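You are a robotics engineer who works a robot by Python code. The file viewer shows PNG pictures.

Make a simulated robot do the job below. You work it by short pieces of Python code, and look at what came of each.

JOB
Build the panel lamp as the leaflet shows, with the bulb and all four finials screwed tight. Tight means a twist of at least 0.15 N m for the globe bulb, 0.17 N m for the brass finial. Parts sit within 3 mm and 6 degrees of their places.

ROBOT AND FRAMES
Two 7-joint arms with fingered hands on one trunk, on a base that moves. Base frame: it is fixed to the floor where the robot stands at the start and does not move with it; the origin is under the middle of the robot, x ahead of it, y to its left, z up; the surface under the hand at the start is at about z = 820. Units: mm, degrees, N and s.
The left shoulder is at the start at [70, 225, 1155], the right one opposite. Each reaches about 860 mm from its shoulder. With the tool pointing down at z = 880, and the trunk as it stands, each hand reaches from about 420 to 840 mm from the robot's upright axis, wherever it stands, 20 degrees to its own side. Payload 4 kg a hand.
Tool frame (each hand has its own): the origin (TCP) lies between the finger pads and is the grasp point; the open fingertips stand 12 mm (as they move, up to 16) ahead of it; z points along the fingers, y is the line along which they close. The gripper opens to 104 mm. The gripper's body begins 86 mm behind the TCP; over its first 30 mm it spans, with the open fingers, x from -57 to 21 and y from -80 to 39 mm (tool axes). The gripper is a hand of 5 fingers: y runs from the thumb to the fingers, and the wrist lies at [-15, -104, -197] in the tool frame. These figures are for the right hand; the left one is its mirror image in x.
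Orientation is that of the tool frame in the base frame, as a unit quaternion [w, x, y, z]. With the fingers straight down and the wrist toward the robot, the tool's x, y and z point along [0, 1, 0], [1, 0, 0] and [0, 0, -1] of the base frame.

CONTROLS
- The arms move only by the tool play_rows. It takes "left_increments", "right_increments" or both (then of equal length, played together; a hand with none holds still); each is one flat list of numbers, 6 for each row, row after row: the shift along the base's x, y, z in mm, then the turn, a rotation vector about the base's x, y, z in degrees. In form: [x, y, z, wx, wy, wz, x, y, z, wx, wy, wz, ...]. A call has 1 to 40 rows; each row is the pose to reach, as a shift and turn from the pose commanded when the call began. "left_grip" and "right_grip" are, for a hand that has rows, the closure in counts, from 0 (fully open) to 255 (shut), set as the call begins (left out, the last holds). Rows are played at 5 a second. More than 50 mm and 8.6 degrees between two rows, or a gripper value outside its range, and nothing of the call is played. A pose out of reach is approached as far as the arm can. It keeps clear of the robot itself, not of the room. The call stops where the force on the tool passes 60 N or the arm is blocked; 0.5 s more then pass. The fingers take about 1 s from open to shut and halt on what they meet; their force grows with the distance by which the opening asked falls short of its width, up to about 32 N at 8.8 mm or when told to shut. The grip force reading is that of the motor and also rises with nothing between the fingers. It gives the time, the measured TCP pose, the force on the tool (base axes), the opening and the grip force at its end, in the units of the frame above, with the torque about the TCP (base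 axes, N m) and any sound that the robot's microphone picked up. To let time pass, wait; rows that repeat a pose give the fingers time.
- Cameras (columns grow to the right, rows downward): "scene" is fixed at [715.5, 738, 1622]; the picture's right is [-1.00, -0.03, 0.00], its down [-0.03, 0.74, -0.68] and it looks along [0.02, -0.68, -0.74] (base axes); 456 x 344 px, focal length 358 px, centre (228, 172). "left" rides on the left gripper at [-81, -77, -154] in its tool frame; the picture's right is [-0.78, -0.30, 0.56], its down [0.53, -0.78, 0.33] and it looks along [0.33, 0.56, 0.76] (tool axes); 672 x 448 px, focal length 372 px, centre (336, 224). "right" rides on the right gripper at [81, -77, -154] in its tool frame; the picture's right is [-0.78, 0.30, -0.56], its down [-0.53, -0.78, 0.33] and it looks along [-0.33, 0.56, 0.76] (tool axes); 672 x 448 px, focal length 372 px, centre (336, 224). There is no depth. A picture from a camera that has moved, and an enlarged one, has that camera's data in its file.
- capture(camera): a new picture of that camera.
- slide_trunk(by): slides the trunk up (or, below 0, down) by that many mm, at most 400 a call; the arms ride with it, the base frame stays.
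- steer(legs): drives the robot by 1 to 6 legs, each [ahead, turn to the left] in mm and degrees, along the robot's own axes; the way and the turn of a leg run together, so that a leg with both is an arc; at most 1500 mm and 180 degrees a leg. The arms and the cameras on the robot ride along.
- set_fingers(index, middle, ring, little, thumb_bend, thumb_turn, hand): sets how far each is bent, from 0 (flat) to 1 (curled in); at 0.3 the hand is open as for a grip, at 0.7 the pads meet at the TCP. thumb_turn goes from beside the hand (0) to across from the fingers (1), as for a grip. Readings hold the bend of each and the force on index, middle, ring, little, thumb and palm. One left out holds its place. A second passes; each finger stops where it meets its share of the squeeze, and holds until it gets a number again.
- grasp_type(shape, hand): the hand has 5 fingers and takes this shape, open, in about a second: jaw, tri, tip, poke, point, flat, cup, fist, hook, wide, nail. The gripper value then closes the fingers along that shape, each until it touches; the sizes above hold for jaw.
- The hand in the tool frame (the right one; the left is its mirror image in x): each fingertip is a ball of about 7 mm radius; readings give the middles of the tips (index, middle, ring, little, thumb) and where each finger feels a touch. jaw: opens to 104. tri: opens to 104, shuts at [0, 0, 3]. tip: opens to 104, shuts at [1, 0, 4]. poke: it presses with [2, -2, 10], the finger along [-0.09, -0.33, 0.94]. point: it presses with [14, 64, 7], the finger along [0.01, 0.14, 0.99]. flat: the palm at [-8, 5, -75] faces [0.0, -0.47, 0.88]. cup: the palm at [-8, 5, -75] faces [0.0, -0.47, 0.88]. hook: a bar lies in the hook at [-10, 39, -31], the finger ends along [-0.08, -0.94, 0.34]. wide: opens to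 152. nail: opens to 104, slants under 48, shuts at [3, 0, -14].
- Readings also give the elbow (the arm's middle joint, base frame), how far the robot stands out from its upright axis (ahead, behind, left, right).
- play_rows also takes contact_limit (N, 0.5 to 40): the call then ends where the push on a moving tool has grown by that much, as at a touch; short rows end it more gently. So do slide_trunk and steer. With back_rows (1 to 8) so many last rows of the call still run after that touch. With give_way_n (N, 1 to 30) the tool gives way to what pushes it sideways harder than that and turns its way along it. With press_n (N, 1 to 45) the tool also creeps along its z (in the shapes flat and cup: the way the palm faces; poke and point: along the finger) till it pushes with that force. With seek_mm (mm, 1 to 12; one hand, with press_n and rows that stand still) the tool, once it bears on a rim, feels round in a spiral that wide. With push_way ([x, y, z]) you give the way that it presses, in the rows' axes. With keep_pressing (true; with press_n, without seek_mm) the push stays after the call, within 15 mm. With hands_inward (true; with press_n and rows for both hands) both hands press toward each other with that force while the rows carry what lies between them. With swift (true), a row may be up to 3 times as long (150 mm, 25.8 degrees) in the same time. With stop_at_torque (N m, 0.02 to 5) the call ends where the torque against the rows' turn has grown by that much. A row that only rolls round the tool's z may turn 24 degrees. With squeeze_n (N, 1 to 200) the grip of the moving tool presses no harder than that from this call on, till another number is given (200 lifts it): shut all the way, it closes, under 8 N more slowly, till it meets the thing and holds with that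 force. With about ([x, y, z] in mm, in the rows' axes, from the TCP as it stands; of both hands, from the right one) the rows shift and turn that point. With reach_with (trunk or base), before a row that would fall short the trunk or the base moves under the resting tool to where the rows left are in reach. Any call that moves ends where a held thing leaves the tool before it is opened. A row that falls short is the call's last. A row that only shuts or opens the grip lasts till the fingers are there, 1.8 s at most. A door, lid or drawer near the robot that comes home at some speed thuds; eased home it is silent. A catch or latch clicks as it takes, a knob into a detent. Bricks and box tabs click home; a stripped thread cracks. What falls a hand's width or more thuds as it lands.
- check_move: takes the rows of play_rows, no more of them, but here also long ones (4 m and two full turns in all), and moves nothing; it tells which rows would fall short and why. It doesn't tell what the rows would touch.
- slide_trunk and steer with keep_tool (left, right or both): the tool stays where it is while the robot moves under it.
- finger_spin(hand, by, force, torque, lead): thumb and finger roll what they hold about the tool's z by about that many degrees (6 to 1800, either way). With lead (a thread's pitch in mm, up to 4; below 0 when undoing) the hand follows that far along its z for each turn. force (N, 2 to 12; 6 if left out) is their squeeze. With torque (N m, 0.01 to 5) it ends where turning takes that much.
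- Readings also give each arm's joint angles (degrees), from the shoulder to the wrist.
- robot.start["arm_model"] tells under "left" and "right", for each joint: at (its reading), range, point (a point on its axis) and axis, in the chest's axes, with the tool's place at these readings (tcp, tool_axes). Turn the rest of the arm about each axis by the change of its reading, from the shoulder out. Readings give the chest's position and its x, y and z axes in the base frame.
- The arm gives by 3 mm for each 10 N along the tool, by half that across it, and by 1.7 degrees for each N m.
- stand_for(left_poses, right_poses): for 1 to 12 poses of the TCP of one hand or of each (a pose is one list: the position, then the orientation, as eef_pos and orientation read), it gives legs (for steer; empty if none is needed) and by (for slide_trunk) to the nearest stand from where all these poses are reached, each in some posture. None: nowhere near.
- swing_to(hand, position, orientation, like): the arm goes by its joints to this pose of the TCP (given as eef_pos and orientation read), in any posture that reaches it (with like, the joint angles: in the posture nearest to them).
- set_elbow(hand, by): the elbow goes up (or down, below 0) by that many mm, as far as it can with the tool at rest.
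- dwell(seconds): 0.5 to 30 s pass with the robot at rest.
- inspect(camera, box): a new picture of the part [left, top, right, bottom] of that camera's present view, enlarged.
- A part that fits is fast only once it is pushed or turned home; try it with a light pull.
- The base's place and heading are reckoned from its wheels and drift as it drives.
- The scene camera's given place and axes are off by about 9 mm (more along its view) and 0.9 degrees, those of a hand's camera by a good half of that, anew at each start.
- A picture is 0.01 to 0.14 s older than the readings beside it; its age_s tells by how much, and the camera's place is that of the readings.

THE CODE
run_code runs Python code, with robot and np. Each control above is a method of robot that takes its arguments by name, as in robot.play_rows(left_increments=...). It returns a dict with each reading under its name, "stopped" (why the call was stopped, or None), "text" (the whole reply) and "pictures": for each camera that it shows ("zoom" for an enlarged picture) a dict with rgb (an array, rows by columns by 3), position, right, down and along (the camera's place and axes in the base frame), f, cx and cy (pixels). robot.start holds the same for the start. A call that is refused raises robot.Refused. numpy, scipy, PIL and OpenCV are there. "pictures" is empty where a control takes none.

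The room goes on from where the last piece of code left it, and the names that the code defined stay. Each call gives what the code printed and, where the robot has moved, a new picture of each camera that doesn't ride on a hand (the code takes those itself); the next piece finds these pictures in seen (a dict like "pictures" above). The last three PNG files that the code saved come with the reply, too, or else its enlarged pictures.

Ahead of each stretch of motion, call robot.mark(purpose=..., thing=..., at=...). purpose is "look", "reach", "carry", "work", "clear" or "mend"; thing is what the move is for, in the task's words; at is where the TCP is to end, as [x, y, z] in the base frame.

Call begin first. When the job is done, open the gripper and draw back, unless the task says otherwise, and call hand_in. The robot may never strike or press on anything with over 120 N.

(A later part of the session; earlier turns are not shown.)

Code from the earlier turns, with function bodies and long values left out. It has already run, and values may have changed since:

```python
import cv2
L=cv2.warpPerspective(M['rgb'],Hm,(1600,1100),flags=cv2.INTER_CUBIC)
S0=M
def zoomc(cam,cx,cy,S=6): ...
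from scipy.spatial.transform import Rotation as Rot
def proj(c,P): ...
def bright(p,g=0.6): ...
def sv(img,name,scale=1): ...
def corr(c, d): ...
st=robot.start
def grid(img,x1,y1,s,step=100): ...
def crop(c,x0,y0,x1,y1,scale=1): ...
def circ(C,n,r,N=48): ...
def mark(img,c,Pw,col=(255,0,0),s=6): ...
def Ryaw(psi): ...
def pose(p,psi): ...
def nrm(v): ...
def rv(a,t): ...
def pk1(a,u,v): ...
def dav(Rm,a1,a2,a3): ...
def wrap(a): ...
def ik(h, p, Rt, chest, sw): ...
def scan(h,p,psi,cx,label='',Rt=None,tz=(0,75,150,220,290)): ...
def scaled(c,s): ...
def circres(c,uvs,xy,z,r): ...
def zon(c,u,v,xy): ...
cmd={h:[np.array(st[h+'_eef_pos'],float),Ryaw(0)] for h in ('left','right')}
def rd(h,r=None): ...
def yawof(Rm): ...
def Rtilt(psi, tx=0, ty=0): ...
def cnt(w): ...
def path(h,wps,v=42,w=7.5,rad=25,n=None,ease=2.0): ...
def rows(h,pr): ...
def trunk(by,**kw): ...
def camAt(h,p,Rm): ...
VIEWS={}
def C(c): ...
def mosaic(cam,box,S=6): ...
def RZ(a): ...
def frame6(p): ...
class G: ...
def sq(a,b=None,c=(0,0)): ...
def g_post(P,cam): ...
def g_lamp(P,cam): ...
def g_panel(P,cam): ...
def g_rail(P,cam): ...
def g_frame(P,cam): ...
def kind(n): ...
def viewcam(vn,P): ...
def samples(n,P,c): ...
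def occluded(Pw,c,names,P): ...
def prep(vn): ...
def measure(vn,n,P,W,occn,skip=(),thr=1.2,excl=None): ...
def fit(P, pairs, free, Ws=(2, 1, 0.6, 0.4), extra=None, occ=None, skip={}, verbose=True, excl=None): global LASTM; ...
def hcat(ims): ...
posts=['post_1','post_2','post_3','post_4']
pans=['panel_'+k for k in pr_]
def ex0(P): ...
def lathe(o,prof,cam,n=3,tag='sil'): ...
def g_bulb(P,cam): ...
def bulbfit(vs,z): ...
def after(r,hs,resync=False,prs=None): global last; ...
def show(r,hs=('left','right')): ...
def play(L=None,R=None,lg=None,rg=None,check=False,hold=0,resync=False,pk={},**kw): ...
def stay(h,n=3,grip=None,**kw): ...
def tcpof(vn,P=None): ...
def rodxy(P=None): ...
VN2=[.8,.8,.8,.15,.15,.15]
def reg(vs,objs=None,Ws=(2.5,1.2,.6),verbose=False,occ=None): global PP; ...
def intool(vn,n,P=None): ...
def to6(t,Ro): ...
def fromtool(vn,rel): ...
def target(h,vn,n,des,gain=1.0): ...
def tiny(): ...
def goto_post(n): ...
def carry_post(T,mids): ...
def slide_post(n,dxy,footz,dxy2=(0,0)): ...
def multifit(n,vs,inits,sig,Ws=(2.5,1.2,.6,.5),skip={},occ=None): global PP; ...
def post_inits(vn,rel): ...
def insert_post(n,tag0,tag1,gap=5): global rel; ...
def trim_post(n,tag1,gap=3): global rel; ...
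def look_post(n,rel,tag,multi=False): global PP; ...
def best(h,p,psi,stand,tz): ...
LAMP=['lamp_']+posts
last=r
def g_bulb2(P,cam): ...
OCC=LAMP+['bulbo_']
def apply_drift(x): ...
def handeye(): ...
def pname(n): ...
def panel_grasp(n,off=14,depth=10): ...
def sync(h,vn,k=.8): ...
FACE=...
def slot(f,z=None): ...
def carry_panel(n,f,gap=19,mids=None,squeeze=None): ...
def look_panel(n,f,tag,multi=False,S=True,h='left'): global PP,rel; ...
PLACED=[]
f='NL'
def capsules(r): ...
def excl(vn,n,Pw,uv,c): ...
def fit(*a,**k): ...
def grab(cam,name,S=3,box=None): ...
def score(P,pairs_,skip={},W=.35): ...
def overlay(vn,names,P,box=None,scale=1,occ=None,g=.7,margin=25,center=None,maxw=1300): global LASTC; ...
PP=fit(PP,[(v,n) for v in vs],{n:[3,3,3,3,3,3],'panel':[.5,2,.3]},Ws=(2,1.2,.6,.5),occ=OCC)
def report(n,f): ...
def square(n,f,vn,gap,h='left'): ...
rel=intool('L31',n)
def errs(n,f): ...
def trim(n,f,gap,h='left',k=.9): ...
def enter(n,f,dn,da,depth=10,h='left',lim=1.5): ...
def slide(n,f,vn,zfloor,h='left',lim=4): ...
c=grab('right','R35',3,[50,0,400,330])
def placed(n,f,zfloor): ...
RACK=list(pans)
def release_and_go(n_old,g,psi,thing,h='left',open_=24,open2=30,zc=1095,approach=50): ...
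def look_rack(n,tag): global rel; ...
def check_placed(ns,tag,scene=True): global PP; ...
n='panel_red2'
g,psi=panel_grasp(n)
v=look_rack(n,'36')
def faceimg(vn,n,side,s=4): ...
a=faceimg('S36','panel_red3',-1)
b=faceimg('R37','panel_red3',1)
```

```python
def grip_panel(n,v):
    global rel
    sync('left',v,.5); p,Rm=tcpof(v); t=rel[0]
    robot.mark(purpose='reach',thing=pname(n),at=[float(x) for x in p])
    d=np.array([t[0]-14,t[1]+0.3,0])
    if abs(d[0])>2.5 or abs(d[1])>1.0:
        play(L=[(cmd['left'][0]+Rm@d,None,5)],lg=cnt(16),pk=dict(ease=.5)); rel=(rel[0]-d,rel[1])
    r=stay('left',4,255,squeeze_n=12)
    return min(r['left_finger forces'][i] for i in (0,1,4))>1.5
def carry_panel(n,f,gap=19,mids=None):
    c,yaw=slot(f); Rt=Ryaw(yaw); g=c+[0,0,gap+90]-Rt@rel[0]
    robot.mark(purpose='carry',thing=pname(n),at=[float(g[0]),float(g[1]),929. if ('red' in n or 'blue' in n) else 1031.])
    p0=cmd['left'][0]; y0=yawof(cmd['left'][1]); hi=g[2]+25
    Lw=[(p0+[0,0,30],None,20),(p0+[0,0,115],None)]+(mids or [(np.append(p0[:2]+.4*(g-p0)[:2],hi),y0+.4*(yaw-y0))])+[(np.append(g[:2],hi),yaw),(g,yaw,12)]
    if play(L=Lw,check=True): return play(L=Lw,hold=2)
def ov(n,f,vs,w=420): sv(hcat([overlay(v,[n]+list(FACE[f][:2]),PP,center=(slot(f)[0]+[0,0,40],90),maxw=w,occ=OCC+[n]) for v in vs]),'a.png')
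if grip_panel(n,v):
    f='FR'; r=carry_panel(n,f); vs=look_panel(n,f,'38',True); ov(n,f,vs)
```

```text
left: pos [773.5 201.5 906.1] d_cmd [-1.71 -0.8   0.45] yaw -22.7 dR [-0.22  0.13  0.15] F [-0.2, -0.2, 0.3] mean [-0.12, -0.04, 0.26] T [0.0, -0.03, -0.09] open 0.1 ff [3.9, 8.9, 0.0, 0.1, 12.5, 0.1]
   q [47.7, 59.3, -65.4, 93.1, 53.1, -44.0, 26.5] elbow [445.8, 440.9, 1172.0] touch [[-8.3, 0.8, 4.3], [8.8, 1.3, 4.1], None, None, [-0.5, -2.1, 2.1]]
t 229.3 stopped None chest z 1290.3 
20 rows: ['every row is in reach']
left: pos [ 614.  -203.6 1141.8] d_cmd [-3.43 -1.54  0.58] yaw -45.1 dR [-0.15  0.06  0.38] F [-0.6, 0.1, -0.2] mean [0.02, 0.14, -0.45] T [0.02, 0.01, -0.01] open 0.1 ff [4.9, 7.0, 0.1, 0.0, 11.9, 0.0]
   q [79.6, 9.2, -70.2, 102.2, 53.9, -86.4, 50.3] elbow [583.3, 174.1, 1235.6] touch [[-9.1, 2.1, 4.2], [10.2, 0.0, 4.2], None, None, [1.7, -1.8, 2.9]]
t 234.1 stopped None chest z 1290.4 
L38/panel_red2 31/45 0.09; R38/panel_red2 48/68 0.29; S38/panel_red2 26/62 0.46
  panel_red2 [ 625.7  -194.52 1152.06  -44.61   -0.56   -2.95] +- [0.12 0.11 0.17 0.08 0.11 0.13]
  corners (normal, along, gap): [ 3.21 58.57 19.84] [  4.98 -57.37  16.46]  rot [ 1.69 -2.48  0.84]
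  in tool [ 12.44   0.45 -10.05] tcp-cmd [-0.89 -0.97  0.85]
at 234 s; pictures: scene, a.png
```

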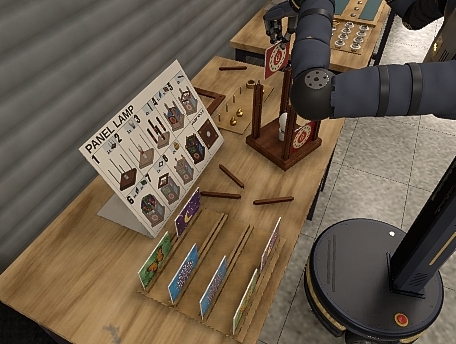

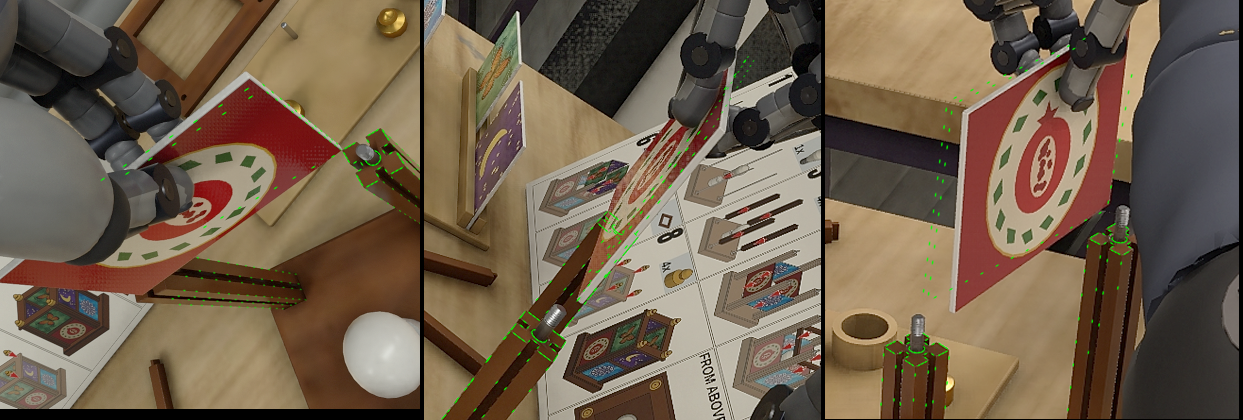

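```python
def coarse(n,vs,q0,pivot,rng=(8,8,8),step=1.0,top=4,occ=(),blur=.9):
    t,Ro=frame6(q0); Pq=dict(PP); Pq[n]=np.array(q0)
    gs=[np.arange(-a,a+.01,step) for a in rng]
    rvs=np.stack(np.meshgrid(*gs,indexing='ij'),-1).reshape(-1,3)
    Rs=Rot.from_rotvec(np.radians(rvs@Ro.T)).as_matrix(); tot=np.zeros(len(Rs))
    for v in vs:
        c=viewcam(v,PP); Pw,Tw,o=samples(n,Pq,c)
        ok=~occluded(Pw,c,list(occ)+[n],Pq)&~excl(v,n,Pw,None,c)
        Pw,Tw=Pw[ok],Tw[ok]
        if not len(Pw): continue
        ppm=c['f']/((t-c['position'])@c['along']); F=prep(v)
        gx=cv2.Sobel(F,cv2.CV_32F,1,0)/8;gy=cv2.Sobel(F,cv2.CV_32F,0,1)/8
        Jx=(gx*gx).sum(2);Jy=(gy*gy).sum(2);Jxy=(gx*gy).sum(2);mg=np.sqrt(Jx+Jy)+1e-3;k=np.minimum(mg,12)/mg**2
        A=cv2.GaussianBlur((Jx-Jy)*k,(0,0),blur*ppm);B=cv2.GaussianBlur(2*Jxy*k,(0,0),blur*ppm)
        tg=proj(c,Pw+Tw*.1)-proj(c,Pw);th=np.arctan2(tg[:,1],tg[:,0])+np.pi/2
        uv=proj(c,np.einsum('kij,nj->kni',Rs,Pw-pivot)+pivot).astype(np.float32)-.5
        for i in range(0,len(uv),20000):
            u=uv[i:i+20000]
            tot[i:i+20000]+=(cv2.remap(A,u[...,0],u[...,1],cv2.INTER_LINEAR)*np.cos(2*th)+cv2.remap(B,u[...,0],u[...,1],cv2.INTER_LINEAR)*np.sin(2*th)).sum(1)
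    out=[];used=[]
    for i in np.argsort(-tot):
        if all(np.abs(rvs[i]-u).max()>1.6*step for u in used):
            used.append(rvs[i]);out.append(to6(Rs[i]@(t-pivot)+pivot,Rs[i]@Ro))
            if len(out)>=top: break
    return out
ini=coarse(n,vs,fromtool('L38',(np.array([13.3,0,-11.9]),np.array([[0,1,0],[1,0,0],[0,0,-1.]]))),tcpof('L38')[0]-[0,0,3.5],occ=OCC+PLACED); print(np.array(ini))
multifit(n,vs,ini,[3,3,3,3,3,3],Ws=(3,2,1.2,.6,.5),occ=OCC+PLACED); rel=intool('L38',n); report(n,f); print(rel[0]); ov(n,f,vs)
```

```text
[[ 624.8  -192.89 1154.14  -38.19    1.04    0.17]
 [ 624.47 -193.34 1154.59  -37.19    3.2    -0.38]
 [ 625.16 -192.48 1153.67  -38.2    -0.45    1.5 ]
 [ 624.4  -192.53 1154.11  -38.19   -0.29   -1.32]]
L38/panel_red2 43/45 0.10; R38/panel_red2 60/67 0.11; S38/panel_red2 58/63 0.12
  panel_red2 [ 624.82 -191.49 1153.35  -37.64    0.61    0.15] +- [0.1  0.11 0.13 0.06 0.11 0.09]
  corners (normal, along, gap): [-11.28  57.38  19.72] [  4.49 -57.54  18.93]  rot [0.35 0.52 7.82]
[ 13.95  -2.32 -11.36]
at 234 s; pictures: a.png
```

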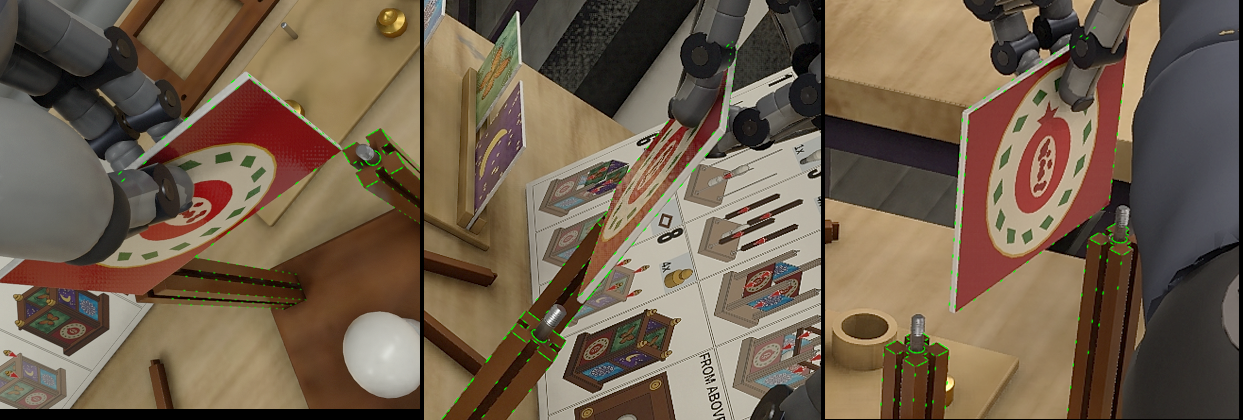

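```python
def look_panel(n,f,tag,multi=False,S=True,h='left'):
    global PP,rel
    o='right' if h=='left' else 'left'
    own=h[0].upper()+tag; oth=o[0].upper()+tag
    grab(h,own,3,[224,100,672,448] if h=='left' else [0,100,448,448])
    c,yaw=slot(f); cc=dict(robot.capture(camera=o)['pictures'][o],cam=o)
    uv=proj(corr(cc,PP['cam_'+o]),np.array([v for v in rodxy().values()]+[c+[0,0,120],c+[0,0,-100]]))
    lo=uv.min(0)-25;hi=uv.max(0)+25
    grab(o,oth,3,[lo[0],lo[1],hi[0],hi[1]]); vs=[own,oth]
    if S: grab('scene','S'+tag,6,[245,15,335,127]); vs.append('S'+tag)
    PP.pop('v_'+own,None); PP[n]=fromtool(own,rel)
    reg([own,oth],LAMP,occ=OCC+[n]+PLACED)
    q=fromtool(own,rel); p,Rm=tcpof(own)
    ini=[q]+coarse(n,vs,q,p+Rm@[0,0,3.5],rng=(6,8,12) if multi else (3,3,3),top=4 if multi else 1,occ=OCC+PLACED)
    multifit(n,vs,ini,[3,3,3,3,3,3],Ws=(3,2,1.2,.6,.5),occ=OCC+PLACED)
    rel=intool(own,n); report(n,f); print('  in tool',rel[0],'tcp-cmd',tcpof(own)[0]-cmd[h][0])
    global GOOD; GOOD=sum(len(m['idx']) for m in LASTM)>.8*sum(m['tot'] for m in LASTM)
    return vs
r=square(n,f,'L38',7)
vs=look_panel(n,f,'39'); ov(n,f,vs,350)
```

```text
left: pos [ 615.8 -202.6 1129.3] d_cmd [-2.34 -0.24  0.29] yaw -52.9 dR [0.11 0.09 0.36] F [0.5, 0.8, -0.5] mean [0.24, -0.2, -0.63] T [0.03, -0.01, -0.04] open 0.1 ff [4.0, 8.6, 0.1, 0.0, 12.5, 0.0]
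   q [77.6, 11.4, -70.8, 101.9, 56.1, -80.5, 41.9] elbow [580.7, 187.2, 1231.4] touch [[-8.6, 2.1, 4.4], [8.5, 0.0, 3.0], None, None, [1.9, -3.1, 3.0]]
t 236.2 stopped None chest z 1292.4 
L39/panel_red2 44/45 0.10; R39/panel_red2 64/67 0.14; S39/panel_red2 58/62 0.15
  panel_red2 [ 627.26 -191.79 1139.72  -46.58    0.33   -0.27] +- [0.09 0.1  0.12 0.06 0.1  0.09]
  corners (normal, along, gap): [ 0.46 59.61  6.12] [ -1.83 -56.37   5.26]  rot [ 0.43  0.05 -1.13]
  in tool [ 13.45  -2.61 -11.94] tcp-cmd [-0.08  0.24 -1.09]
at 236 s; pictures: scene, a.png
```

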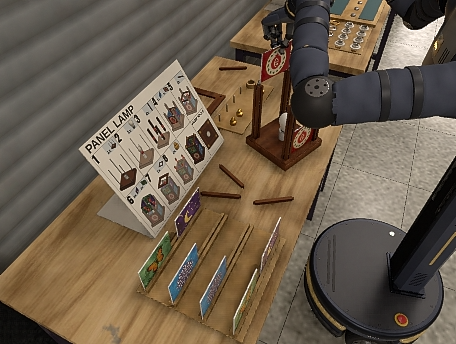

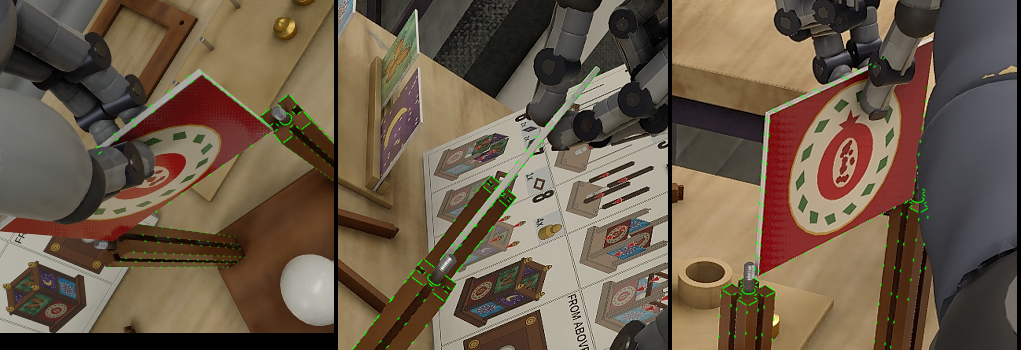

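```python
def trim(n,f,gap,vn,h='left',k=.9,ythr=.25):
    m,e=errs(n,f); Rs=RZ(slot(f)[1])
    dy=np.degrees((e[0][0]-e[1][0])/116.)
    if abs(dy)<ythr: dy=0
    t,Ro=frame6(PP[n]); H=PP['panel'][1] if kind(n)=='panel' else 0; b=t+Ro@[0,0,-H]; p,Rm=tcpof(vn)
    d=Rs@np.array([-m[0]*k,-m[1]*k,gap-m[2]])+RZ(dy)@(p-b)-(p-b)
    return play(**{h[0].upper():[(cmd[h][0]+d,RZ(dy)@cmd[h][1],2.5)]},hold=2,pk=dict(ease=1,w=.8))
r=trim(n,f,3,'L39')
vs=look_panel(n,f,'40'); tiny()
```

```text
corners (normal, along, gap): [ 0.46 59.61  6.12] [ -1.83 -56.37   5.26]  rot [ 0.43  0.05 -1.13]
left: pos [ 615.4 -203.3 1125.5] d_cmd [-2.35  0.71 -1.25] yaw -52.1 dR [0.19 0.24 0.06] F [0.0, -0.1, -1.4] mean [-0.18, 0.3, -0.2] T [0.02, 0.01, 0.02] open 0.1 ff [4.0, 8.7, 0.1, 0.0, 12.5, 0.1]
   q [77.5, 11.0, -71.1, 101.7, 55.3, -80.8, 42.9] elbow [580.6, 183.8, 1230.1] touch [[-9.6, 1.9, 3.5], [8.4, 0.1, 3.1], None, None, [1.2, -2.7, 2.6]]
t 237.3 stopped None chest z 1292.4 
L40/panel_red2 44/46 0.11; R40/panel_red2 64/65 0.21; S40/panel_red2 59/62 0.13
  panel_red2 [ 626.7  -193.65 1137.67  -45.74    0.19   -0.32] +- [0.09 0.11 0.12 0.06 0.1  0.1 ]
  corners (normal, along, gap): [ 0.75 57.82  4.02] [  0.16 -58.17   3.27]  rot [ 0.37 -0.09 -0.29]
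  in tool [ 13.45  -2.73 -12.12] tcp-cmd [-0.02 -0.2  -1.06]
at 237 s; pictures: scene, a.png
```

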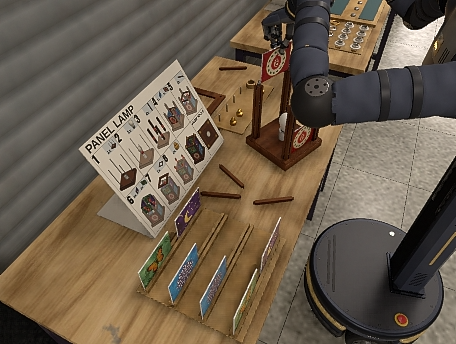

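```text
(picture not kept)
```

```python
def finish(n,f,tag,zfloor,h='left'):
    m,e=errs(n,f)
    r=enter(n,f,-m[0]*.9,-m[1]*.8,h=h,depth=10 if kind(n)=='panel' else 7)
    vs=look_panel(n,f,tag,h=h); m,e=errs(n,f)
    if GOOD and not r['stopped'] and max(e[0][2],e[1][2])<-3 and max(abs(e[0][0]),abs(e[1][0]))<1.0:
        r=slide(n,f,h[0].upper()+tag,zfloor,h=h); tiny(); return True
    ov(n,f,vs); return False
ok=finish(n,f,'41',850.9)
c=grab('right','R42',3,[50,0,400,330]); sv(bright(c,.75),'b.png',.5)
```

```text
corners (normal, along, gap): [ 0.75 57.82  4.02] [  0.16 -58.17   3.27]  rot [ 0.37 -0.09 -0.29]
  corners (normal, along, gap): [ 0.75 57.82  4.02] [  0.16 -58.17   3.27]  rot [ 0.37 -0.09 -0.29]
left: pos [ 616.2 -204.3 1113. ] d_cmd [-1.36 -0.68 -0.48] yaw -52.1 dR [0.19 0.24 0.06] F [0.6, -0.1, -0.1] mean None T [0.01, -0.01, 0.03] open 0.1 ff [4.1, 8.3, 0.0, 0.0, 12.4, 0.0]
   q [76.2, 11.2, -71.9, 101.9, 54.0, -79.8, 43.1] elbow [582.5, 186.5, 1219.5] touch [[-8.9, 2.3, 4.0], [7.9, 0.3, 2.6], None, None, [1.0, -1.5, 2.8]]
t 239.7 stopped None chest z 1292.4 
L41/panel_red2 43/44 0.10; R41/panel_red2 58/59 0.16; S41/panel_red2 53/57 0.14
  panel_red2 [ 626.45 -193.87 1124.99  -45.48    0.2    -0.56] +- [0.09 0.1  0.12 0.06 0.1  0.1 ]
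  corners (normal, along, gap): [ 0.71 57.76 -8.49] [  0.65 -58.24  -9.58]  rot [ 0.54 -0.24 -0.03]
  in tool [ 13.33  -2.68 -11.91] tcp-cmd [-0.02 -0.7  -0.25]
  corners (normal, along, gap): [ 0.71 57.76 -8.49] [  0.65 -58.24  -9.58]  rot [ 0.54 -0.24 -0.03]
17 rows: ['every row is in reach']
left: pos [ 616.  -204.8  930.6] d_cmd [-2.01 -2.11 -0.01] yaw -52.1 dR [0.09 0.14 0.02] F [0.0, 0.2, 0.6] mean None T [0.0, 0.0, 0.0] open 0.1 ff [3.7, 9.6, 0.0, 0.0, 13.2, 0.0]
   q [59.7, 12.8, -83.4, 94.3, 37.0, -61.8, 43.1] elbow [547.4, 200.5, 1129.3] touch [[-8.6, 1.7, 3.9], [6.6, 0.7, 3.6], None, None, [0.8, -2.5, 2.8]]
t 248.5 stopped stopped in row 17 (left hand): the force on the tool changed by as much as was asked; the commanded pose now lies on the row's line, as far along as the tool got chest z 1290.2 
bottom z about 852.3627615032032
at 249 s; pictures: scene, a.png, b.png
```

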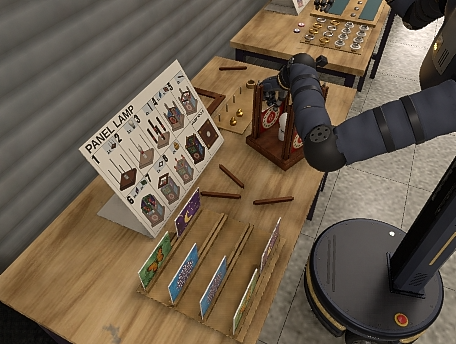

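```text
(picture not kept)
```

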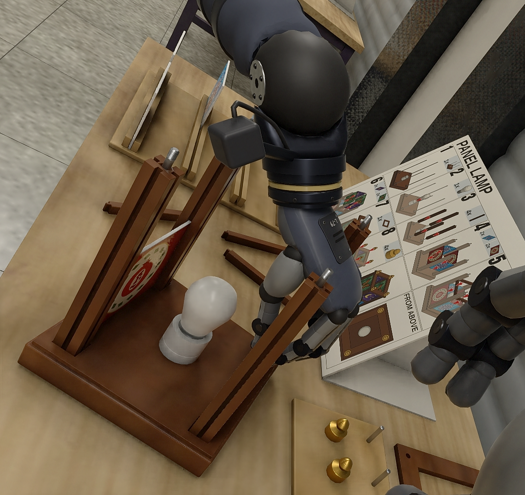

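```python
VIEWS['S0']=S0
ims=[faceimg('S0','panel_'+k,-1,2) for k in ('blue2','blue3','greenF','greenN','moonF','moonN')]
sv(hcat(ims),'b.png')
placed(n,f,850.9); nold=n
n='panel_blue3'; g,psi=panel_grasp(n)
r=release_and_go('red panel',g,psi,pname(n))
v=look_rack(n,'43'); vs=check_placed([nold],'43')
sv(hcat([bright(crop(VIEWS[v],0,0,2000,2000,.35),.75),bright(crop(VIEWS['S43'],0,0,2000,2000,.7),.75)]),'a.png')
```

```text
26 rows: ['every row is in reach']
left: pos [ 617.9 -202.8  929.2] d_cmd [-0.11 -0.11 -1.41] yaw -52.1 dR [ 0.02 -0.    0.03] F [0.2, 0.5, -0.6] mean [-0.01, 0.01, 0.48] T [-0.01, -0.01, 0.02] open 25.0 ff [0.0, 0.0, 0.0, 0.0, 0.1, 0.1]
   q [59.6, 13.0, -83.4, 94.4, 36.9, -61.8, 43.1] elbow [544.8, 204.1, 1132.0] 
t 250.2 stopped None chest z 1290.3 
left: pos [762.3 368.1 907.1] d_cmd [-1.98 -1.21  0.54] yaw -23.2 dR [-0.29 -0.19 -0.2 ] F [-0.1, -1.2, 0.5] mean [0.11, 0.16, -0.04] T [0.0, 0.01, -0.02] open 30.2 ff [0.0, 0.1, 0.0, 0.1, 0.0, 0.1]
   q [45.0, 73.9, -66.8, 82.0, 88.0, -31.3, -10.7] elbow [392.4, 488.9, 1220.9] 
t 255.9 stopped None chest z 1290.4 
[('panel_moonF', 24, 28), ('panel_moonN', 17, 18), ('panel_greenF', 37, 41), ('panel_blue2', 33, 37), ('panel_blue3', 33, 40), ('panel_greenN', 30, 31)] [-0.42  0.71  0.3   0.   -0.04 -0.09]
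in tool [ 14.29  -0.14 -12.01] yaw -23.03766543820579 tcp-cmd [ 0.05 -0.38 -1.96]
[('S43', 'panel_red2', 31, 31)]
   lamp_ [ 581.6  -146.6   850.93   44.43   -0.      0.06]
   post_1 [ 673.74 -147.51  847.37   42.19   -0.     -0.02]
   post_2 [582.25 -54.52 847.39  43.99   0.03  -0.  ]
   post_3 [ 489.26 -145.96  847.54   44.32   -0.07    0.01]
   post_4 [ 580.72 -238.92  847.48   44.44    0.01   -0.02]
   panel_red2 [ 627.04 -192.92  940.96  -45.4    -0.26   -0.1 ]
at 256 s; pictures: scene, b.png, a.png
```

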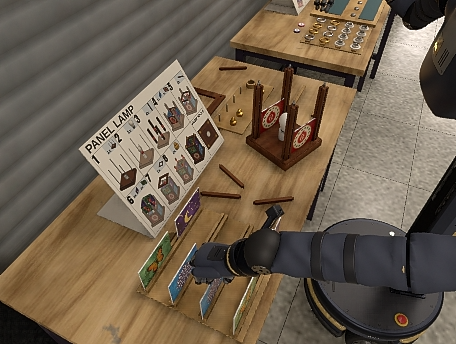

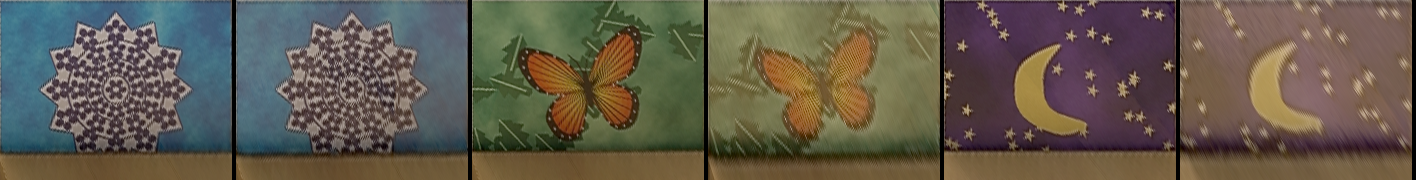

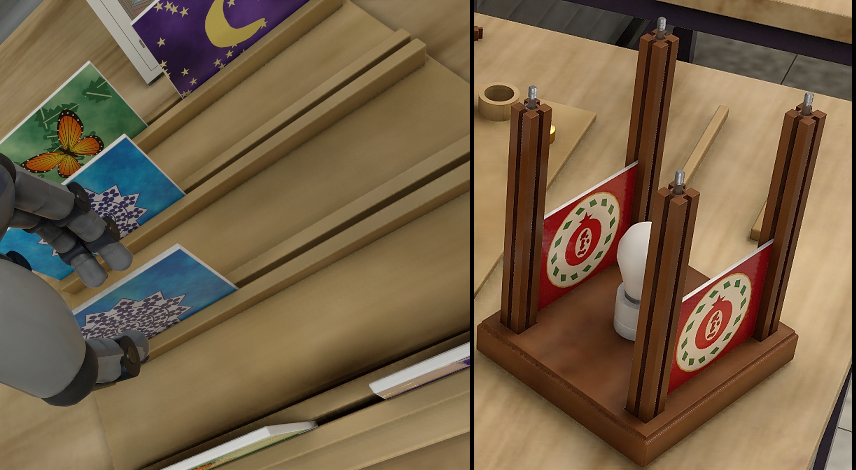

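```python
if grip_panel(n,v):
    f='NR'; r=carry_panel(n,f)
    if r: vs=look_panel(n,f,'44',True); ov(n,f,vs)
```

```text
left: pos [762.5 368.  907.1] d_cmd [-1.8  -1.12  1.52] yaw -23.2 dR [-0.29 -0.19 -0.2 ] F [0.1, -0.3, -0.4] mean [0.24, 0.01, 0.25] T [0.01, -0.02, -0.05] open 1.2 ff [4.7, 5.6, 0.0, 0.0, 10.0, 0.0]
   q [45.0, 74.0, -66.8, 82.0, 88.1, -31.3, -10.8] elbow [392.4, 488.9, 1220.9] touch [[-8.0, 0.0, 4.4], [9.9, 0.1, 3.6], None, None, [0.5, -2.8, 1.9]]
t 258.5 stopped None chest z 1290.4 
24 rows: ['every row is in reach']
left: pos [ 522.7 -183.5 1140.5] d_cmd [-2.16 -1.26 -0.73] yaw -135.6 dR [-0.32  0.13 -0.08] F [-0.3, 0.1, 0.2] mean [0.13, 0.04, -0.29] T [0.0, 0.02, 0.03] open 1.0 ff [5.1, 5.5, 0.0, 0.0, 10.6, 0.0]
   q [78.1, 8.6, -67.4, 91.8, 104.5, -83.9, -43.6] elbow [579.6, 171.2, 1231.8] touch [[-7.8, 1.2, 2.8], [8.4, 1.2, 2.7], None, None, [1.2, -2.8, 2.1]]
t 263.8 stopped None chest z 1293.2 
L44/panel_blue3 45/46 0.05; R44/panel_blue3 49/49 0.22
  panel_blue3 [ 535.38 -193.71 1152.82 -133.7     2.65   -1.3 ] +- [0.13 0.09 0.09 0.16 0.09 0.11]
  corners (normal, along, gap): [-5.61 57.7  17.9 ] [ -1.8  -58.23  19.7 ]  rot [-0.93  2.8   1.86]
  in tool [ 15.54  -1.38 -12.72] tcp-cmd [-1.4  -1.4  -1.13]
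at 264 s; pictures: scene, a.png
```

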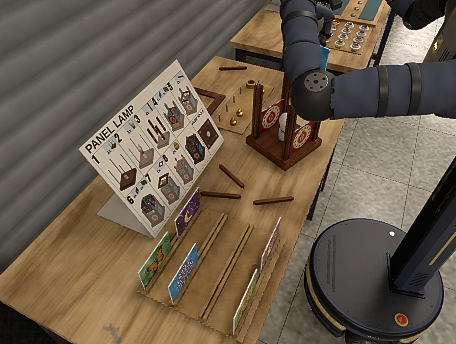

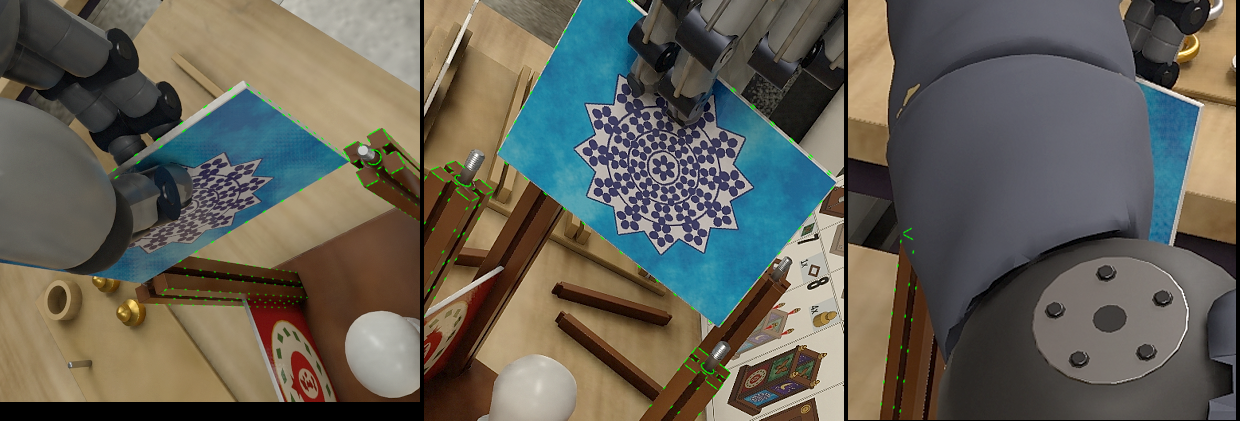

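```python
TAG=[44]
def nt(): TAG[0]+=1; return str(TAG[0])
def seat(n,f,zfloor,h='left',first=True,S=True,gap0=6):
    own=h[0].upper()
    if first:
        square(n,f,own+str(TAG[0]),gap0,h=h); vs=look_panel(n,f,nt(),h=h,S=S)
    for it in range(4):
        if not GOOD: print('fit doubtful'); ov(n,f,[v for v in VIEWS if v[1:]==str(TAG[0])]); return False
        m,e=errs(n,f)
        if abs(e[0][0]-e[1][0])<.7 and abs(m[0])<.8 and abs(m[1])<1.3 and m[2]>0.3: return finish(n,f,nt(),zfloor,h=h)
        if it==3 or m[2]<0.5: break
        trim(n,f,max(min(m[2]-2,3.5),1.8),own+str(TAG[0]),h=h); vs=look_panel(n,f,nt(),h=h,S=S)
    ov(n,f,[v for v in VIEWS if v[1:]==str(TAG[0])]); return False
_show=show
def show(r,hs=('left','right')):
    for h in hs:
        p,Rm=rd(h,r); print(f"{h}: {p} yaw {yawof(Rm):.1f} F {r[h+'_contact_force']} T {r[h+'_wrist_torque']} open {r[h+'_opening']} ff {r[h+'_finger forces']} elbow {r[h+'_elbow']}")
    ex={k:v for k,v in r.items() if k not in st and 'mean force' not in k and '_touch' not in k and 'joints allow' not in k and not k.startswith('stopped')}
    if r['stopped'] or ex: print('   t',r.get('t'),'STOP',(r['stopped'] or '')[:90],ex or '')
def errs(n,f):
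    import io,contextlib
    with contextlib.redirect_stdout(io.StringIO()): e=report(n,f)
    m=(e[0]+e[1])/2; m[2]=min(e[0][2],e[1][2]); return m,e
ok=seat(n,f,850.9,S=False); print(ok)
c=grab('right','Rx',3,[50,0,400,330]); sv(bright(c,.75),'b.png',.5)
```

```text
left: [ 523.1 -180.9 1128.1] yaw -137.2 F [-0.1, 0.1, -0.7] T [0.01, -0.01, -0.03] open 1.0 ff [5.1, 5.6, 0.0, 0.0, 10.7, 0.0] elbow [579.8, 180.0, 1215.0]
L45/panel_blue3 46/46 0.05; R45/panel_blue3 62/63 0.21
  panel_blue3 [ 535.9  -190.99 1140.65 -135.19    0.35   -0.31] +- [0.12 0.1  0.1  0.16 0.09 0.09]
  corners (normal, along, gap): [-2.73 57.64  6.49] [ -1.97 -58.36   6.54]  rot [-0.03  0.47  0.38]
  in tool [ 15.41  -1.49 -12.9 ] tcp-cmd [-0.46 -0.18 -0.76]
left: [ 522.8 -183.6 1125.3] yaw -137.7 F [-0.1, 0.4, -0.6] T [0.0, 0.0, 0.0] open 1.0 ff [5.2, 5.6, 0.0, 0.0, 10.4, 0.1] elbow [578.2, 175.3, 1215.4]
L46/panel_blue3 46/46 0.05; R46/panel_blue3 64/64 0.21
  panel_blue3 [ 534.99 -193.07 1137.36 -135.76    0.46   -0.3 ] +- [0.12 0.09 0.09 0.15 0.09 0.09]
  corners (normal, along, gap): [-0.16 58.35  3.1 ] [ -0.54 -57.65   3.35]  rot [-0.12  0.54 -0.19]
  in tool [ 15.46  -1.41 -12.83] tcp-cmd [-0.03 -0.43 -0.99]
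left: [ 521.  -183.4 1113. ] yaw -137.7 F [-0.8, -0.2, -0.9] T [0.02, 0.04, 0.03] open 1.0 ff [5.0, 5.6, 0.0, 0.0, 10.5, 0.0] elbow [577.2, 179.7, 1207.5]
L47/panel_blue3 41/44 0.05; R47/panel_blue3 57/58 0.25
  panel_blue3 [ 533.93 -193.05 1125.09 -135.71    0.47   -0.27] +- [0.12 0.09 0.09 0.15 0.08 0.1 ]
  corners (normal, along, gap): [ 0.56 57.55 -9.19] [  0.27 -58.45  -8.9 ]  rot [-0.15  0.52 -0.14]
  in tool [ 15.57  -1.37 -12.78] tcp-cmd [-0.72 -0.3  -0.12]
17 rows: ['every row is in reach']
left: [ 522.5 -183.8  928.3] yaw -137.7 F [-0.3, 0.6, 1.4] T [-0.06, -0.01, 0.02] open 0.6 ff [4.5, 6.7, 0.0, 0.0, 11.2, 0.1] elbow [539.6, 189.7, 1122.2]
   t 277.5 STOP stopped in row 17 (left hand): the force on the tool changed by as much as was asked; the  
bottom z about 851.3358535234714
True
at 277 s; pictures: scene, a.png, b.png
```

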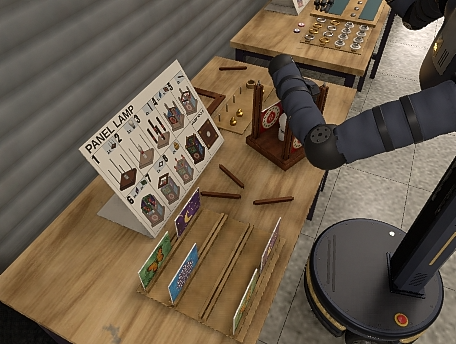

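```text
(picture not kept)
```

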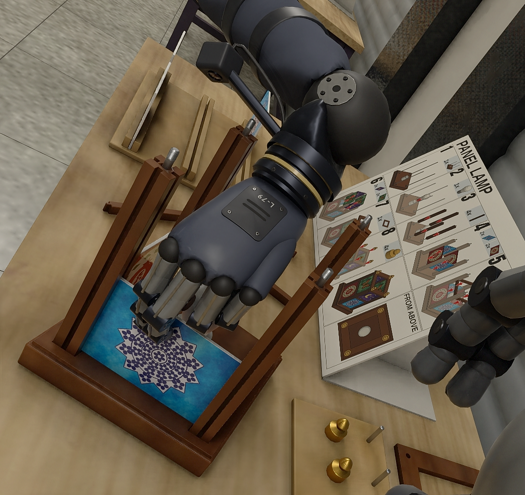

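```python
placed(n,f,850.9); nold=n
n='panel_blue2'; g,psi=panel_grasp(n)
r=release_and_go('blue panel',g,psi,pname(n))
if r:
    tg=nt(); v=look_rack(n,tg); vs=check_placed([nold],tg)
    if abs(PP[nold][2]-941)<1.5 and abs(rel[0][1])<5 and abs(rel[0][0]-14)<5 and grip_panel(n,v):
        f='FL'; r=carry_panel(n,f)
        if r: vs=look_panel(n,f,nt(),True); ov(n,f,vs)
```

```text
28 rows: ['every row is in reach']
left: [ 522.5 -183.7  927.9] yaw -137.7 F [0.6, 0.5, 0.5] T [-0.04, 0.02, 0.02] open 26.3 ff [0.0, 0.1, 0.1, 0.1, 0.1, 0.1] elbow [539.6, 189.7, 1122.2]
left: [831.7 340.7 907.3] yaw -22.8 F [-0.4, -0.5, 0.0] T [0.03, -0.02, 0.01] open 31.4 ff [0.0, 0.0, 0.0, 0.0, 0.1, 0.0] elbow [445.1, 447.1, 1183.4]
[('panel_moonF', 38, 42), ('panel_greenF', 33, 37), ('panel_blue2', 35, 41)] [-0.61  0.31 -0.36 -0.02  0.03 -0.03]
in tool [ 13.55   1.04 -11.31] yaw -22.91678719763518 tcp-cmd [-0.81  0.74 -1.22]
[('R48', 'panel_blue3', 36, 36), ('S48', 'panel_blue3', 22, 22)]
   lamp_ [ 581.6  -146.59  850.93   44.44   -0.      0.06]
   post_1 [ 673.74 -147.51  847.35   42.18    0.01   -0.02]
   post_2 [582.22 -54.54 847.41  43.91   0.04  -0.  ]
   post_3 [ 489.25 -145.92  847.54   44.24   -0.07    0.  ]
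   post_4 [ 580.76 -238.93  847.47   44.36    0.02   -0.03]
   panel_blue3 [ 535.24 -192.07  940.91 -135.56    0.25   -0.26]
left: [832.9 338.1 906.2] yaw -22.8 F [-1.0, 0.0, 0.2] T [0.02, -0.04, 0.0] open 22.0 ff [0.0, 0.0, 0.1, 0.1, 0.0, 0.1] elbow [449.3, 444.6, 1181.7]
left: [832.9 338.2 906.1] yaw -22.8 F [0.5, -0.4, 0.7] T [0.02, -0.04, 0.01] open 0.0 ff [5.0, 6.1, 0.0, 0.0, 11.1, 0.0] elbow [449.3, 444.6, 1181.7]
23 rows: ['every row is in reach']
left: [ 616.8  -91.8 1142.6] yaw -135.0 F [1.2, 0.1, -0.9] T [-0.02, 0.0, 0.01] open 0.0 ff [5.2, 5.8, 0.0, 0.0, 11.0, 0.1] elbow [580.9, 235.4, 1228.3]
L49/panel_blue2 41/47 0.16; R49/panel_blue2 45/45 0.20; S49/panel_blue2 13/14 0.14
  panel_blue2 [ 627.3  -102.9  1153.33 -134.42    5.42   -2.2 ] +- [0.14 0.12 0.08 0.13 0.1  0.12]
  corners (normal, along, gap): [-7.49 55.17 17.55] [ -5.67 -60.73  22.03]  rot [-2.25  5.39  0.79]
  in tool [ 15.01   1.44 -12.04] tcp-cmd [-0.31 -0.03 -0.51]
at 293 s; pictures: scene, a.png
```

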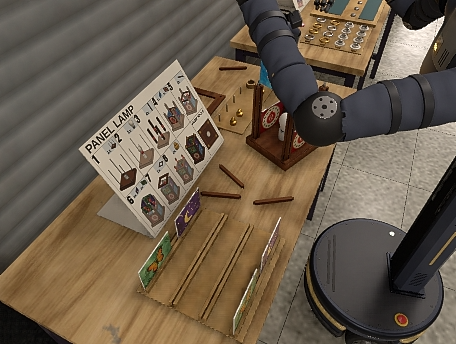

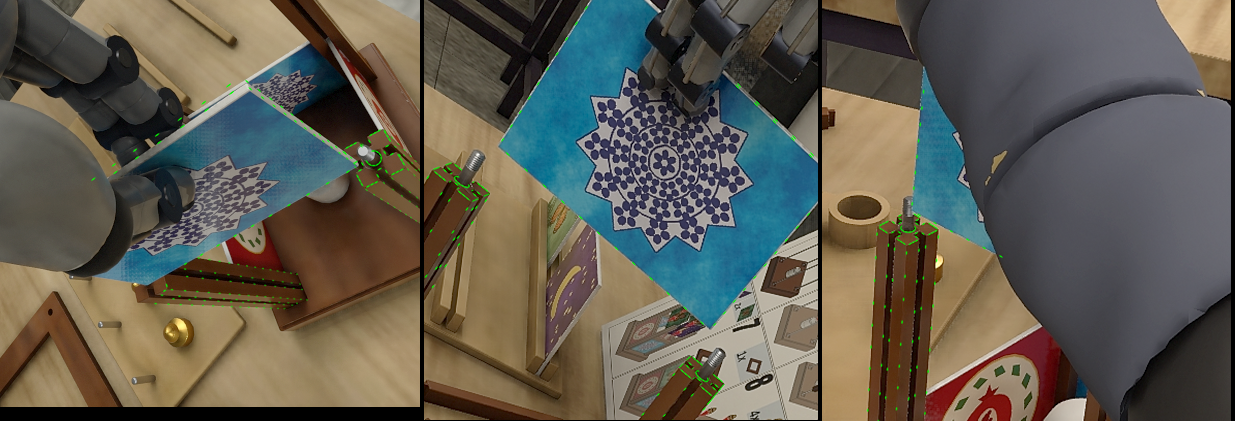

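```python
print(last['left_touch'])
def variants(n,vn,q):
    t,Ro=frame6(q); H=PP['panel'][1]; out=[]
    for dt,db in ((3,0),(-3,0),(3,3),(-3,-3)):
        top=t+Ro[:,0]*dt; bot=t-Ro[:,2]*H+Ro[:,0]*db; z=nrm(top-bot); y=Ro[:,1]; out.append(to6(top,np.stack([np.cross(y,z),y,z],1)))
    return out
q=PP[n].copy()
multifit(n,vs,[q]+variants(n,vs[0],q),[3,3,3,3,3,3],Ws=(1.2,.8,.6,.5),occ=OCC+PLACED); rel=intool(vs[0],n); report(n,f); print(rel[0]); ov(n,f,vs[:2],650)
```

```text
[[-8.9, -0.8, 4.1], [8.1, -0.6, 2.5], None, None, [0.0, -3.4, 2.7]]
L49/panel_blue2 46/46 0.14; R49/panel_blue2 54/54 0.18; S49/panel_blue2 13/14 0.06
  panel_blue2 [ 628.79 -100.37 1153.49 -134.35    3.86   -1.15] +- [0.12 0.1  0.09 0.11 0.09 0.11]
  corners (normal, along, gap): [-7.48 55.   17.81] [ -5.61 -60.92  21.61]  rot [-1.9   3.56  0.87]
[ 14.28  -1.4  -12.22]
at 293 s; pictures: a.png
```

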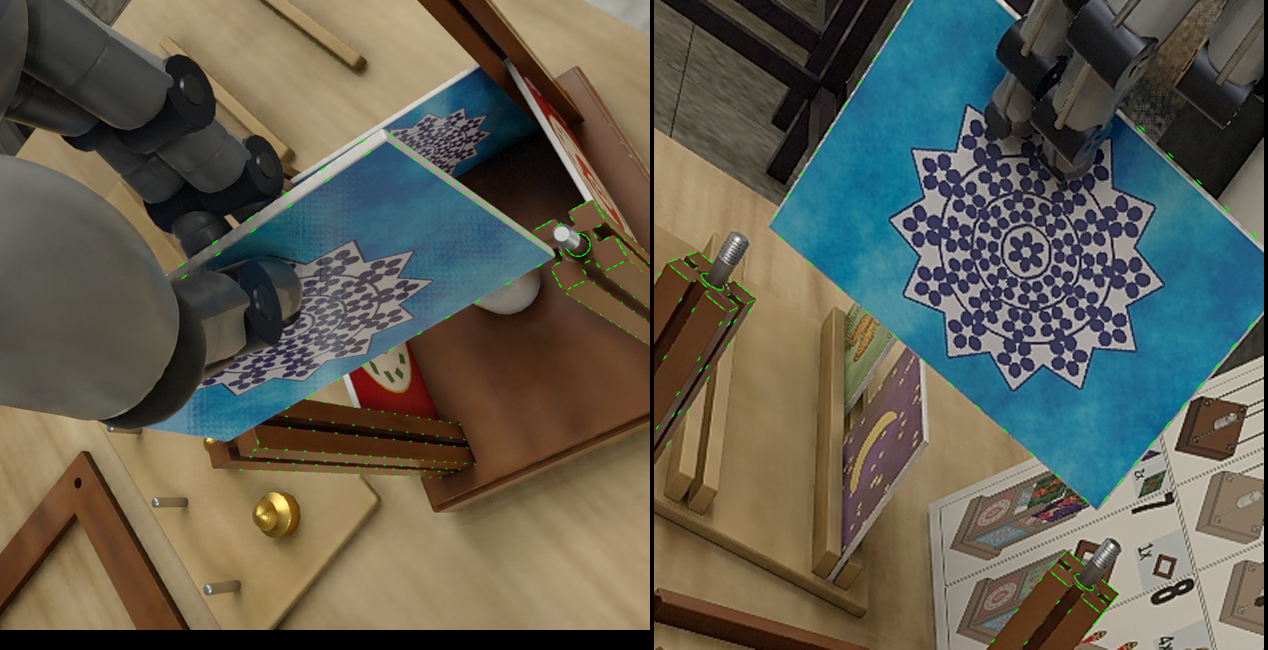

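```python
import io,contextlib
def look_panel(n,f,tag,multi=False,S=True,h='left'):
    global PP,rel,GOOD
    o='right' if h=='left' else 'left'
    own=h[0].upper()+tag; oth=o[0].upper()+tag
    grab(h,own,3,[224,100,672,448] if h=='left' else [0,100,448,448])
    c,yaw=slot(f); cc=dict(robot.capture(camera=o)['pictures'][o],cam=o)
    e=RZ(yaw)[:,1]*60; H=120 if kind(n)=='panel' else 40
    uv=proj(corr(cc,PP['cam_'+o]),np.array([v for v in rodxy().values()]+[c+e+[0,0,H],c-e+[0,0,H],c+[0,0,-100]]))
    lo=uv.min(0)-20;hi=uv.max(0)+20
    grab(o,oth,3,[lo[0],lo[1],hi[0],hi[1]]); vs=[own,oth]
    if S: grab('scene','S'+tag,6,[245,15,335,127]); vs.append('S'+tag)
    PP.pop('v_'+own,None); PP[n]=fromtool(own,rel)
    reg([own,oth],LAMP,occ=OCC+[n]+PLACED)
    q=fromtool(own,rel); p,Rm=tcpof(own)
    ini=[q]+coarse(n,vs,q,p+Rm@[0,0,3.5],rng=(6,8,12) if multi else (3,3,3),top=4 if multi else 1,occ=OCC+PLACED)
    with contextlib.redirect_stdout(io.StringIO()): multifit(n,vs,ini,[3,3,3,3,3,3],Ws=(3,2,1.2,.6,.5),occ=OCC+PLACED)
    q=PP[n].copy()
    multifit(n,vs,[q]+(variants(n,own,q) if kind(n)=='panel' and multi else []),[3,3,3,3,3,3],Ws=(1.2,.8,.6,.5),occ=OCC+PLACED)
    rel=intool(own,n); report(n,f); print('  in tool',rel[0],'tcp-cmd',tcpof(own)[0]-cmd[h][0])
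    GOOD=sum(len(m['idx']) for m in LASTM)>.85*sum(m['tot'] for m in LASTM)
    return vs
ok=seat(n,f,850.9); print(ok)
c=grab('right','Rx',3,[50,0,400,330]); sv(bright(c,.75),'b.png',.5)
```

```text
left: [ 616.8  -92.2 1129.2] yaw -136.0 F [-0.7, 0.1, 0.7] T [-0.02, -0.01, 0.01] open 0.0 ff [5.2, 5.9, 0.0, 0.1, 11.0, 0.0] elbow [575.2, 243.6, 1216.3]
L50/panel_blue2 46/46 0.17; R50/panel_blue2 64/64 0.19; S50/panel_blue2 9/9 0.05
  panel_blue2 [ 628.33 -100.66 1140.73 -135.13    0.26   -0.25] +- [0.11 0.1  0.09 0.11 0.09 0.1 ]
  corners (normal, along, gap): [-1.11 57.93  6.72] [ -0.93 -58.07   6.74]  rot [-0.01  0.36  0.09]
  in tool [ 14.23  -1.42 -12.18] tcp-cmd [0.07 0.36 0.23]
left: [ 614.8  -92.9 1126.4] yaw -136.0 F [-0.5, 0.1, -0.7] T [-0.02, -0.06, 0.01] open 0.0 ff [5.2, 5.8, 0.1, 0.1, 11.0, 0.0] elbow [576.1, 245.3, 1210.2]
L51/panel_blue2 46/46 0.18; R51/panel_blue2 64/64 0.21; S51/panel_blue2 7/7 0.03
  panel_blue2 [ 627.17 -101.46 1137.29 -135.14    0.28   -0.27] +- [0.11 0.1  0.09 0.11 0.09 0.1 ]
  corners (normal, along, gap): [ 0.24 57.68  3.28] [  0.4  -58.32   3.3 ]  rot [-0.01  0.39  0.08]
  in tool [ 14.21  -1.4  -12.16] tcp-cmd [-0.45  0.25  0.04]
left: [ 616.   -93.7 1113.4] yaw -136.0 F [0.1, -0.4, -0.3] T [-0.01, -0.02, -0.02] open 0.0 ff [5.2, 4.9, 0.0, 0.1, 9.9, 0.1] elbow [570.2, 246.2, 1207.5]
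L52/panel_blue2 40/45 0.12; R52/panel_blue2 50/50 0.26; S52/panel_blue2 8/9 0.06
  panel_blue2 [ 628.5  -103.66 1123.97 -133.83    1.8     0.45] +- [0.11 0.12 0.1  0.12 0.1  0.1 ]
  corners (normal, along, gap): [ -1.37  57.66 -11.57] [  1.45 -58.26  -8.4 ]  rot [-1.58  0.97  1.38]
  in tool [ 15.33  -0.84 -10.09] tcp-cmd [ 0.2  -0.6   1.98]
False
at 299 s; pictures: scene, a.png, b.png
```

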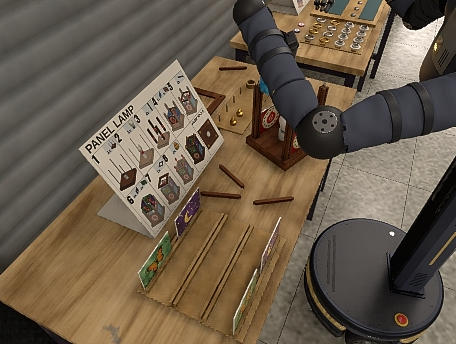

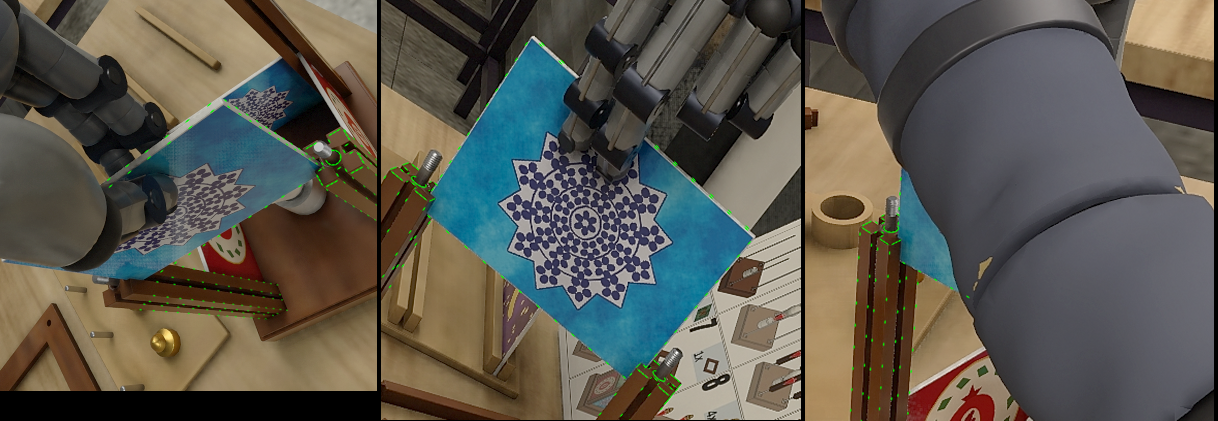

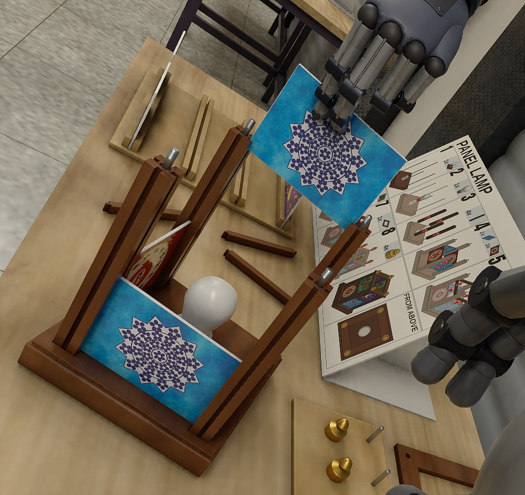

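```python
vs=['L52','R52','S52']
print(PP['v_L52'],PP['v_L51'],PP['v_R52'],PP['v_R51'],last['left_touch'])
PP[n]=PP[n].copy(); c,yaw=slot(f); PP[n]=np.array([c[0],c[1],1124.3,yaw,0.3,-0.3])
for v in vs[:2]: PP['v_'+v]=np.zeros(6) if v[0]=='L' else PP['v_R51']
prs=[(v,k) for v in vs for k in LAMP+[n]+PLACED]
PP=fit(PP,prs,{'v_L52':(VN2,[0]*6),'v_R52':(VN2,[0]*6),n:[3,3,3,3,3,3]},Ws=(2,1.5,1,.6,.5),occ=OCC+PLACED+[n],skip={k:('b',) for k in posts})
rel=intool('L52',n); report(n,f); print(rel[0])
t,Ro=frame6(PP[n]); ims=[]
for v in vs[:2]:
    for s_ in (1,-1): ims.append(overlay(v,[n]+list(FACE[f][:2]),PP,center=(c+Ro[:,1]*56*s_,22),maxw=350,occ=OCC+[n]))
sv(hcat(ims),'a.png')
```

```text
[ 0.33  1.14 -0.25 -0.1  -0.02  0.08] [-0.09  1.66 -0.73  0.   -0.09 -0.02] [ 0.65 -0.41 -1.05  0.1  -0.17  0.02] [ 0.53 -0.31 -1.    0.12 -0.15  0.02] [[-8.7, 0.8, 4.4], [8.4, -0.2, 3.6], None, None, [-0.1, -3.5, 3.1]]
L52/lamp_ 23/40 0.20; L52/post_1 80/83 0.06; L52/post_2 126/136 0.07; L52/post_3 108/131 0.17; L52/panel_blue2 30/43 0.24; L52/panel_red3 34/35 0.27; L52/panel_red2 9/9 0.11; L52/panel_blue3 21/25 0.16; R52/lamp_ 25/36 0.04; R52/post_1 65/68 0.12; R52/post_2 112/118 0.08; R52/post_3 57/59 0.07; R52/post_4 39/42 0.10; R52/panel_blue2 59/60 0.32; R52/panel_red3 16/16 0.07; R52/panel_blue3 1/1 0.07; S52/lamp_ 6/8 0.01; S52/post_1 92/95 0.25; S52/post_2 1/1 0.00; S52/panel_blue2 8/9 0.13; S52/panel_red2 14/16 0.19
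  v_L52 [ 0.27  1.34  0.59 -0.13  0.07  0.06] +- [0.13 0.14 0.12 0.02 0.02 0.02]
  v_R52 [ 0.67 -0.51 -1.1   0.09 -0.17  0.01] +- [0.18 0.16 0.14 0.02 0.02 0.02]
  panel_blue2 [ 629.38 -101.64 1123.45 -134.57    0.69    0.67] +- [0.16 0.15 0.11 0.18 0.15 0.18]
  corners (normal, along, gap): [ -1.17  57.86 -11.52] [  0.13 -58.12  -9.57]  rot [-0.96  0.01  0.64]
[ 14.22  -3.06 -10.6 ]
at 299 s; pictures: a.png
```

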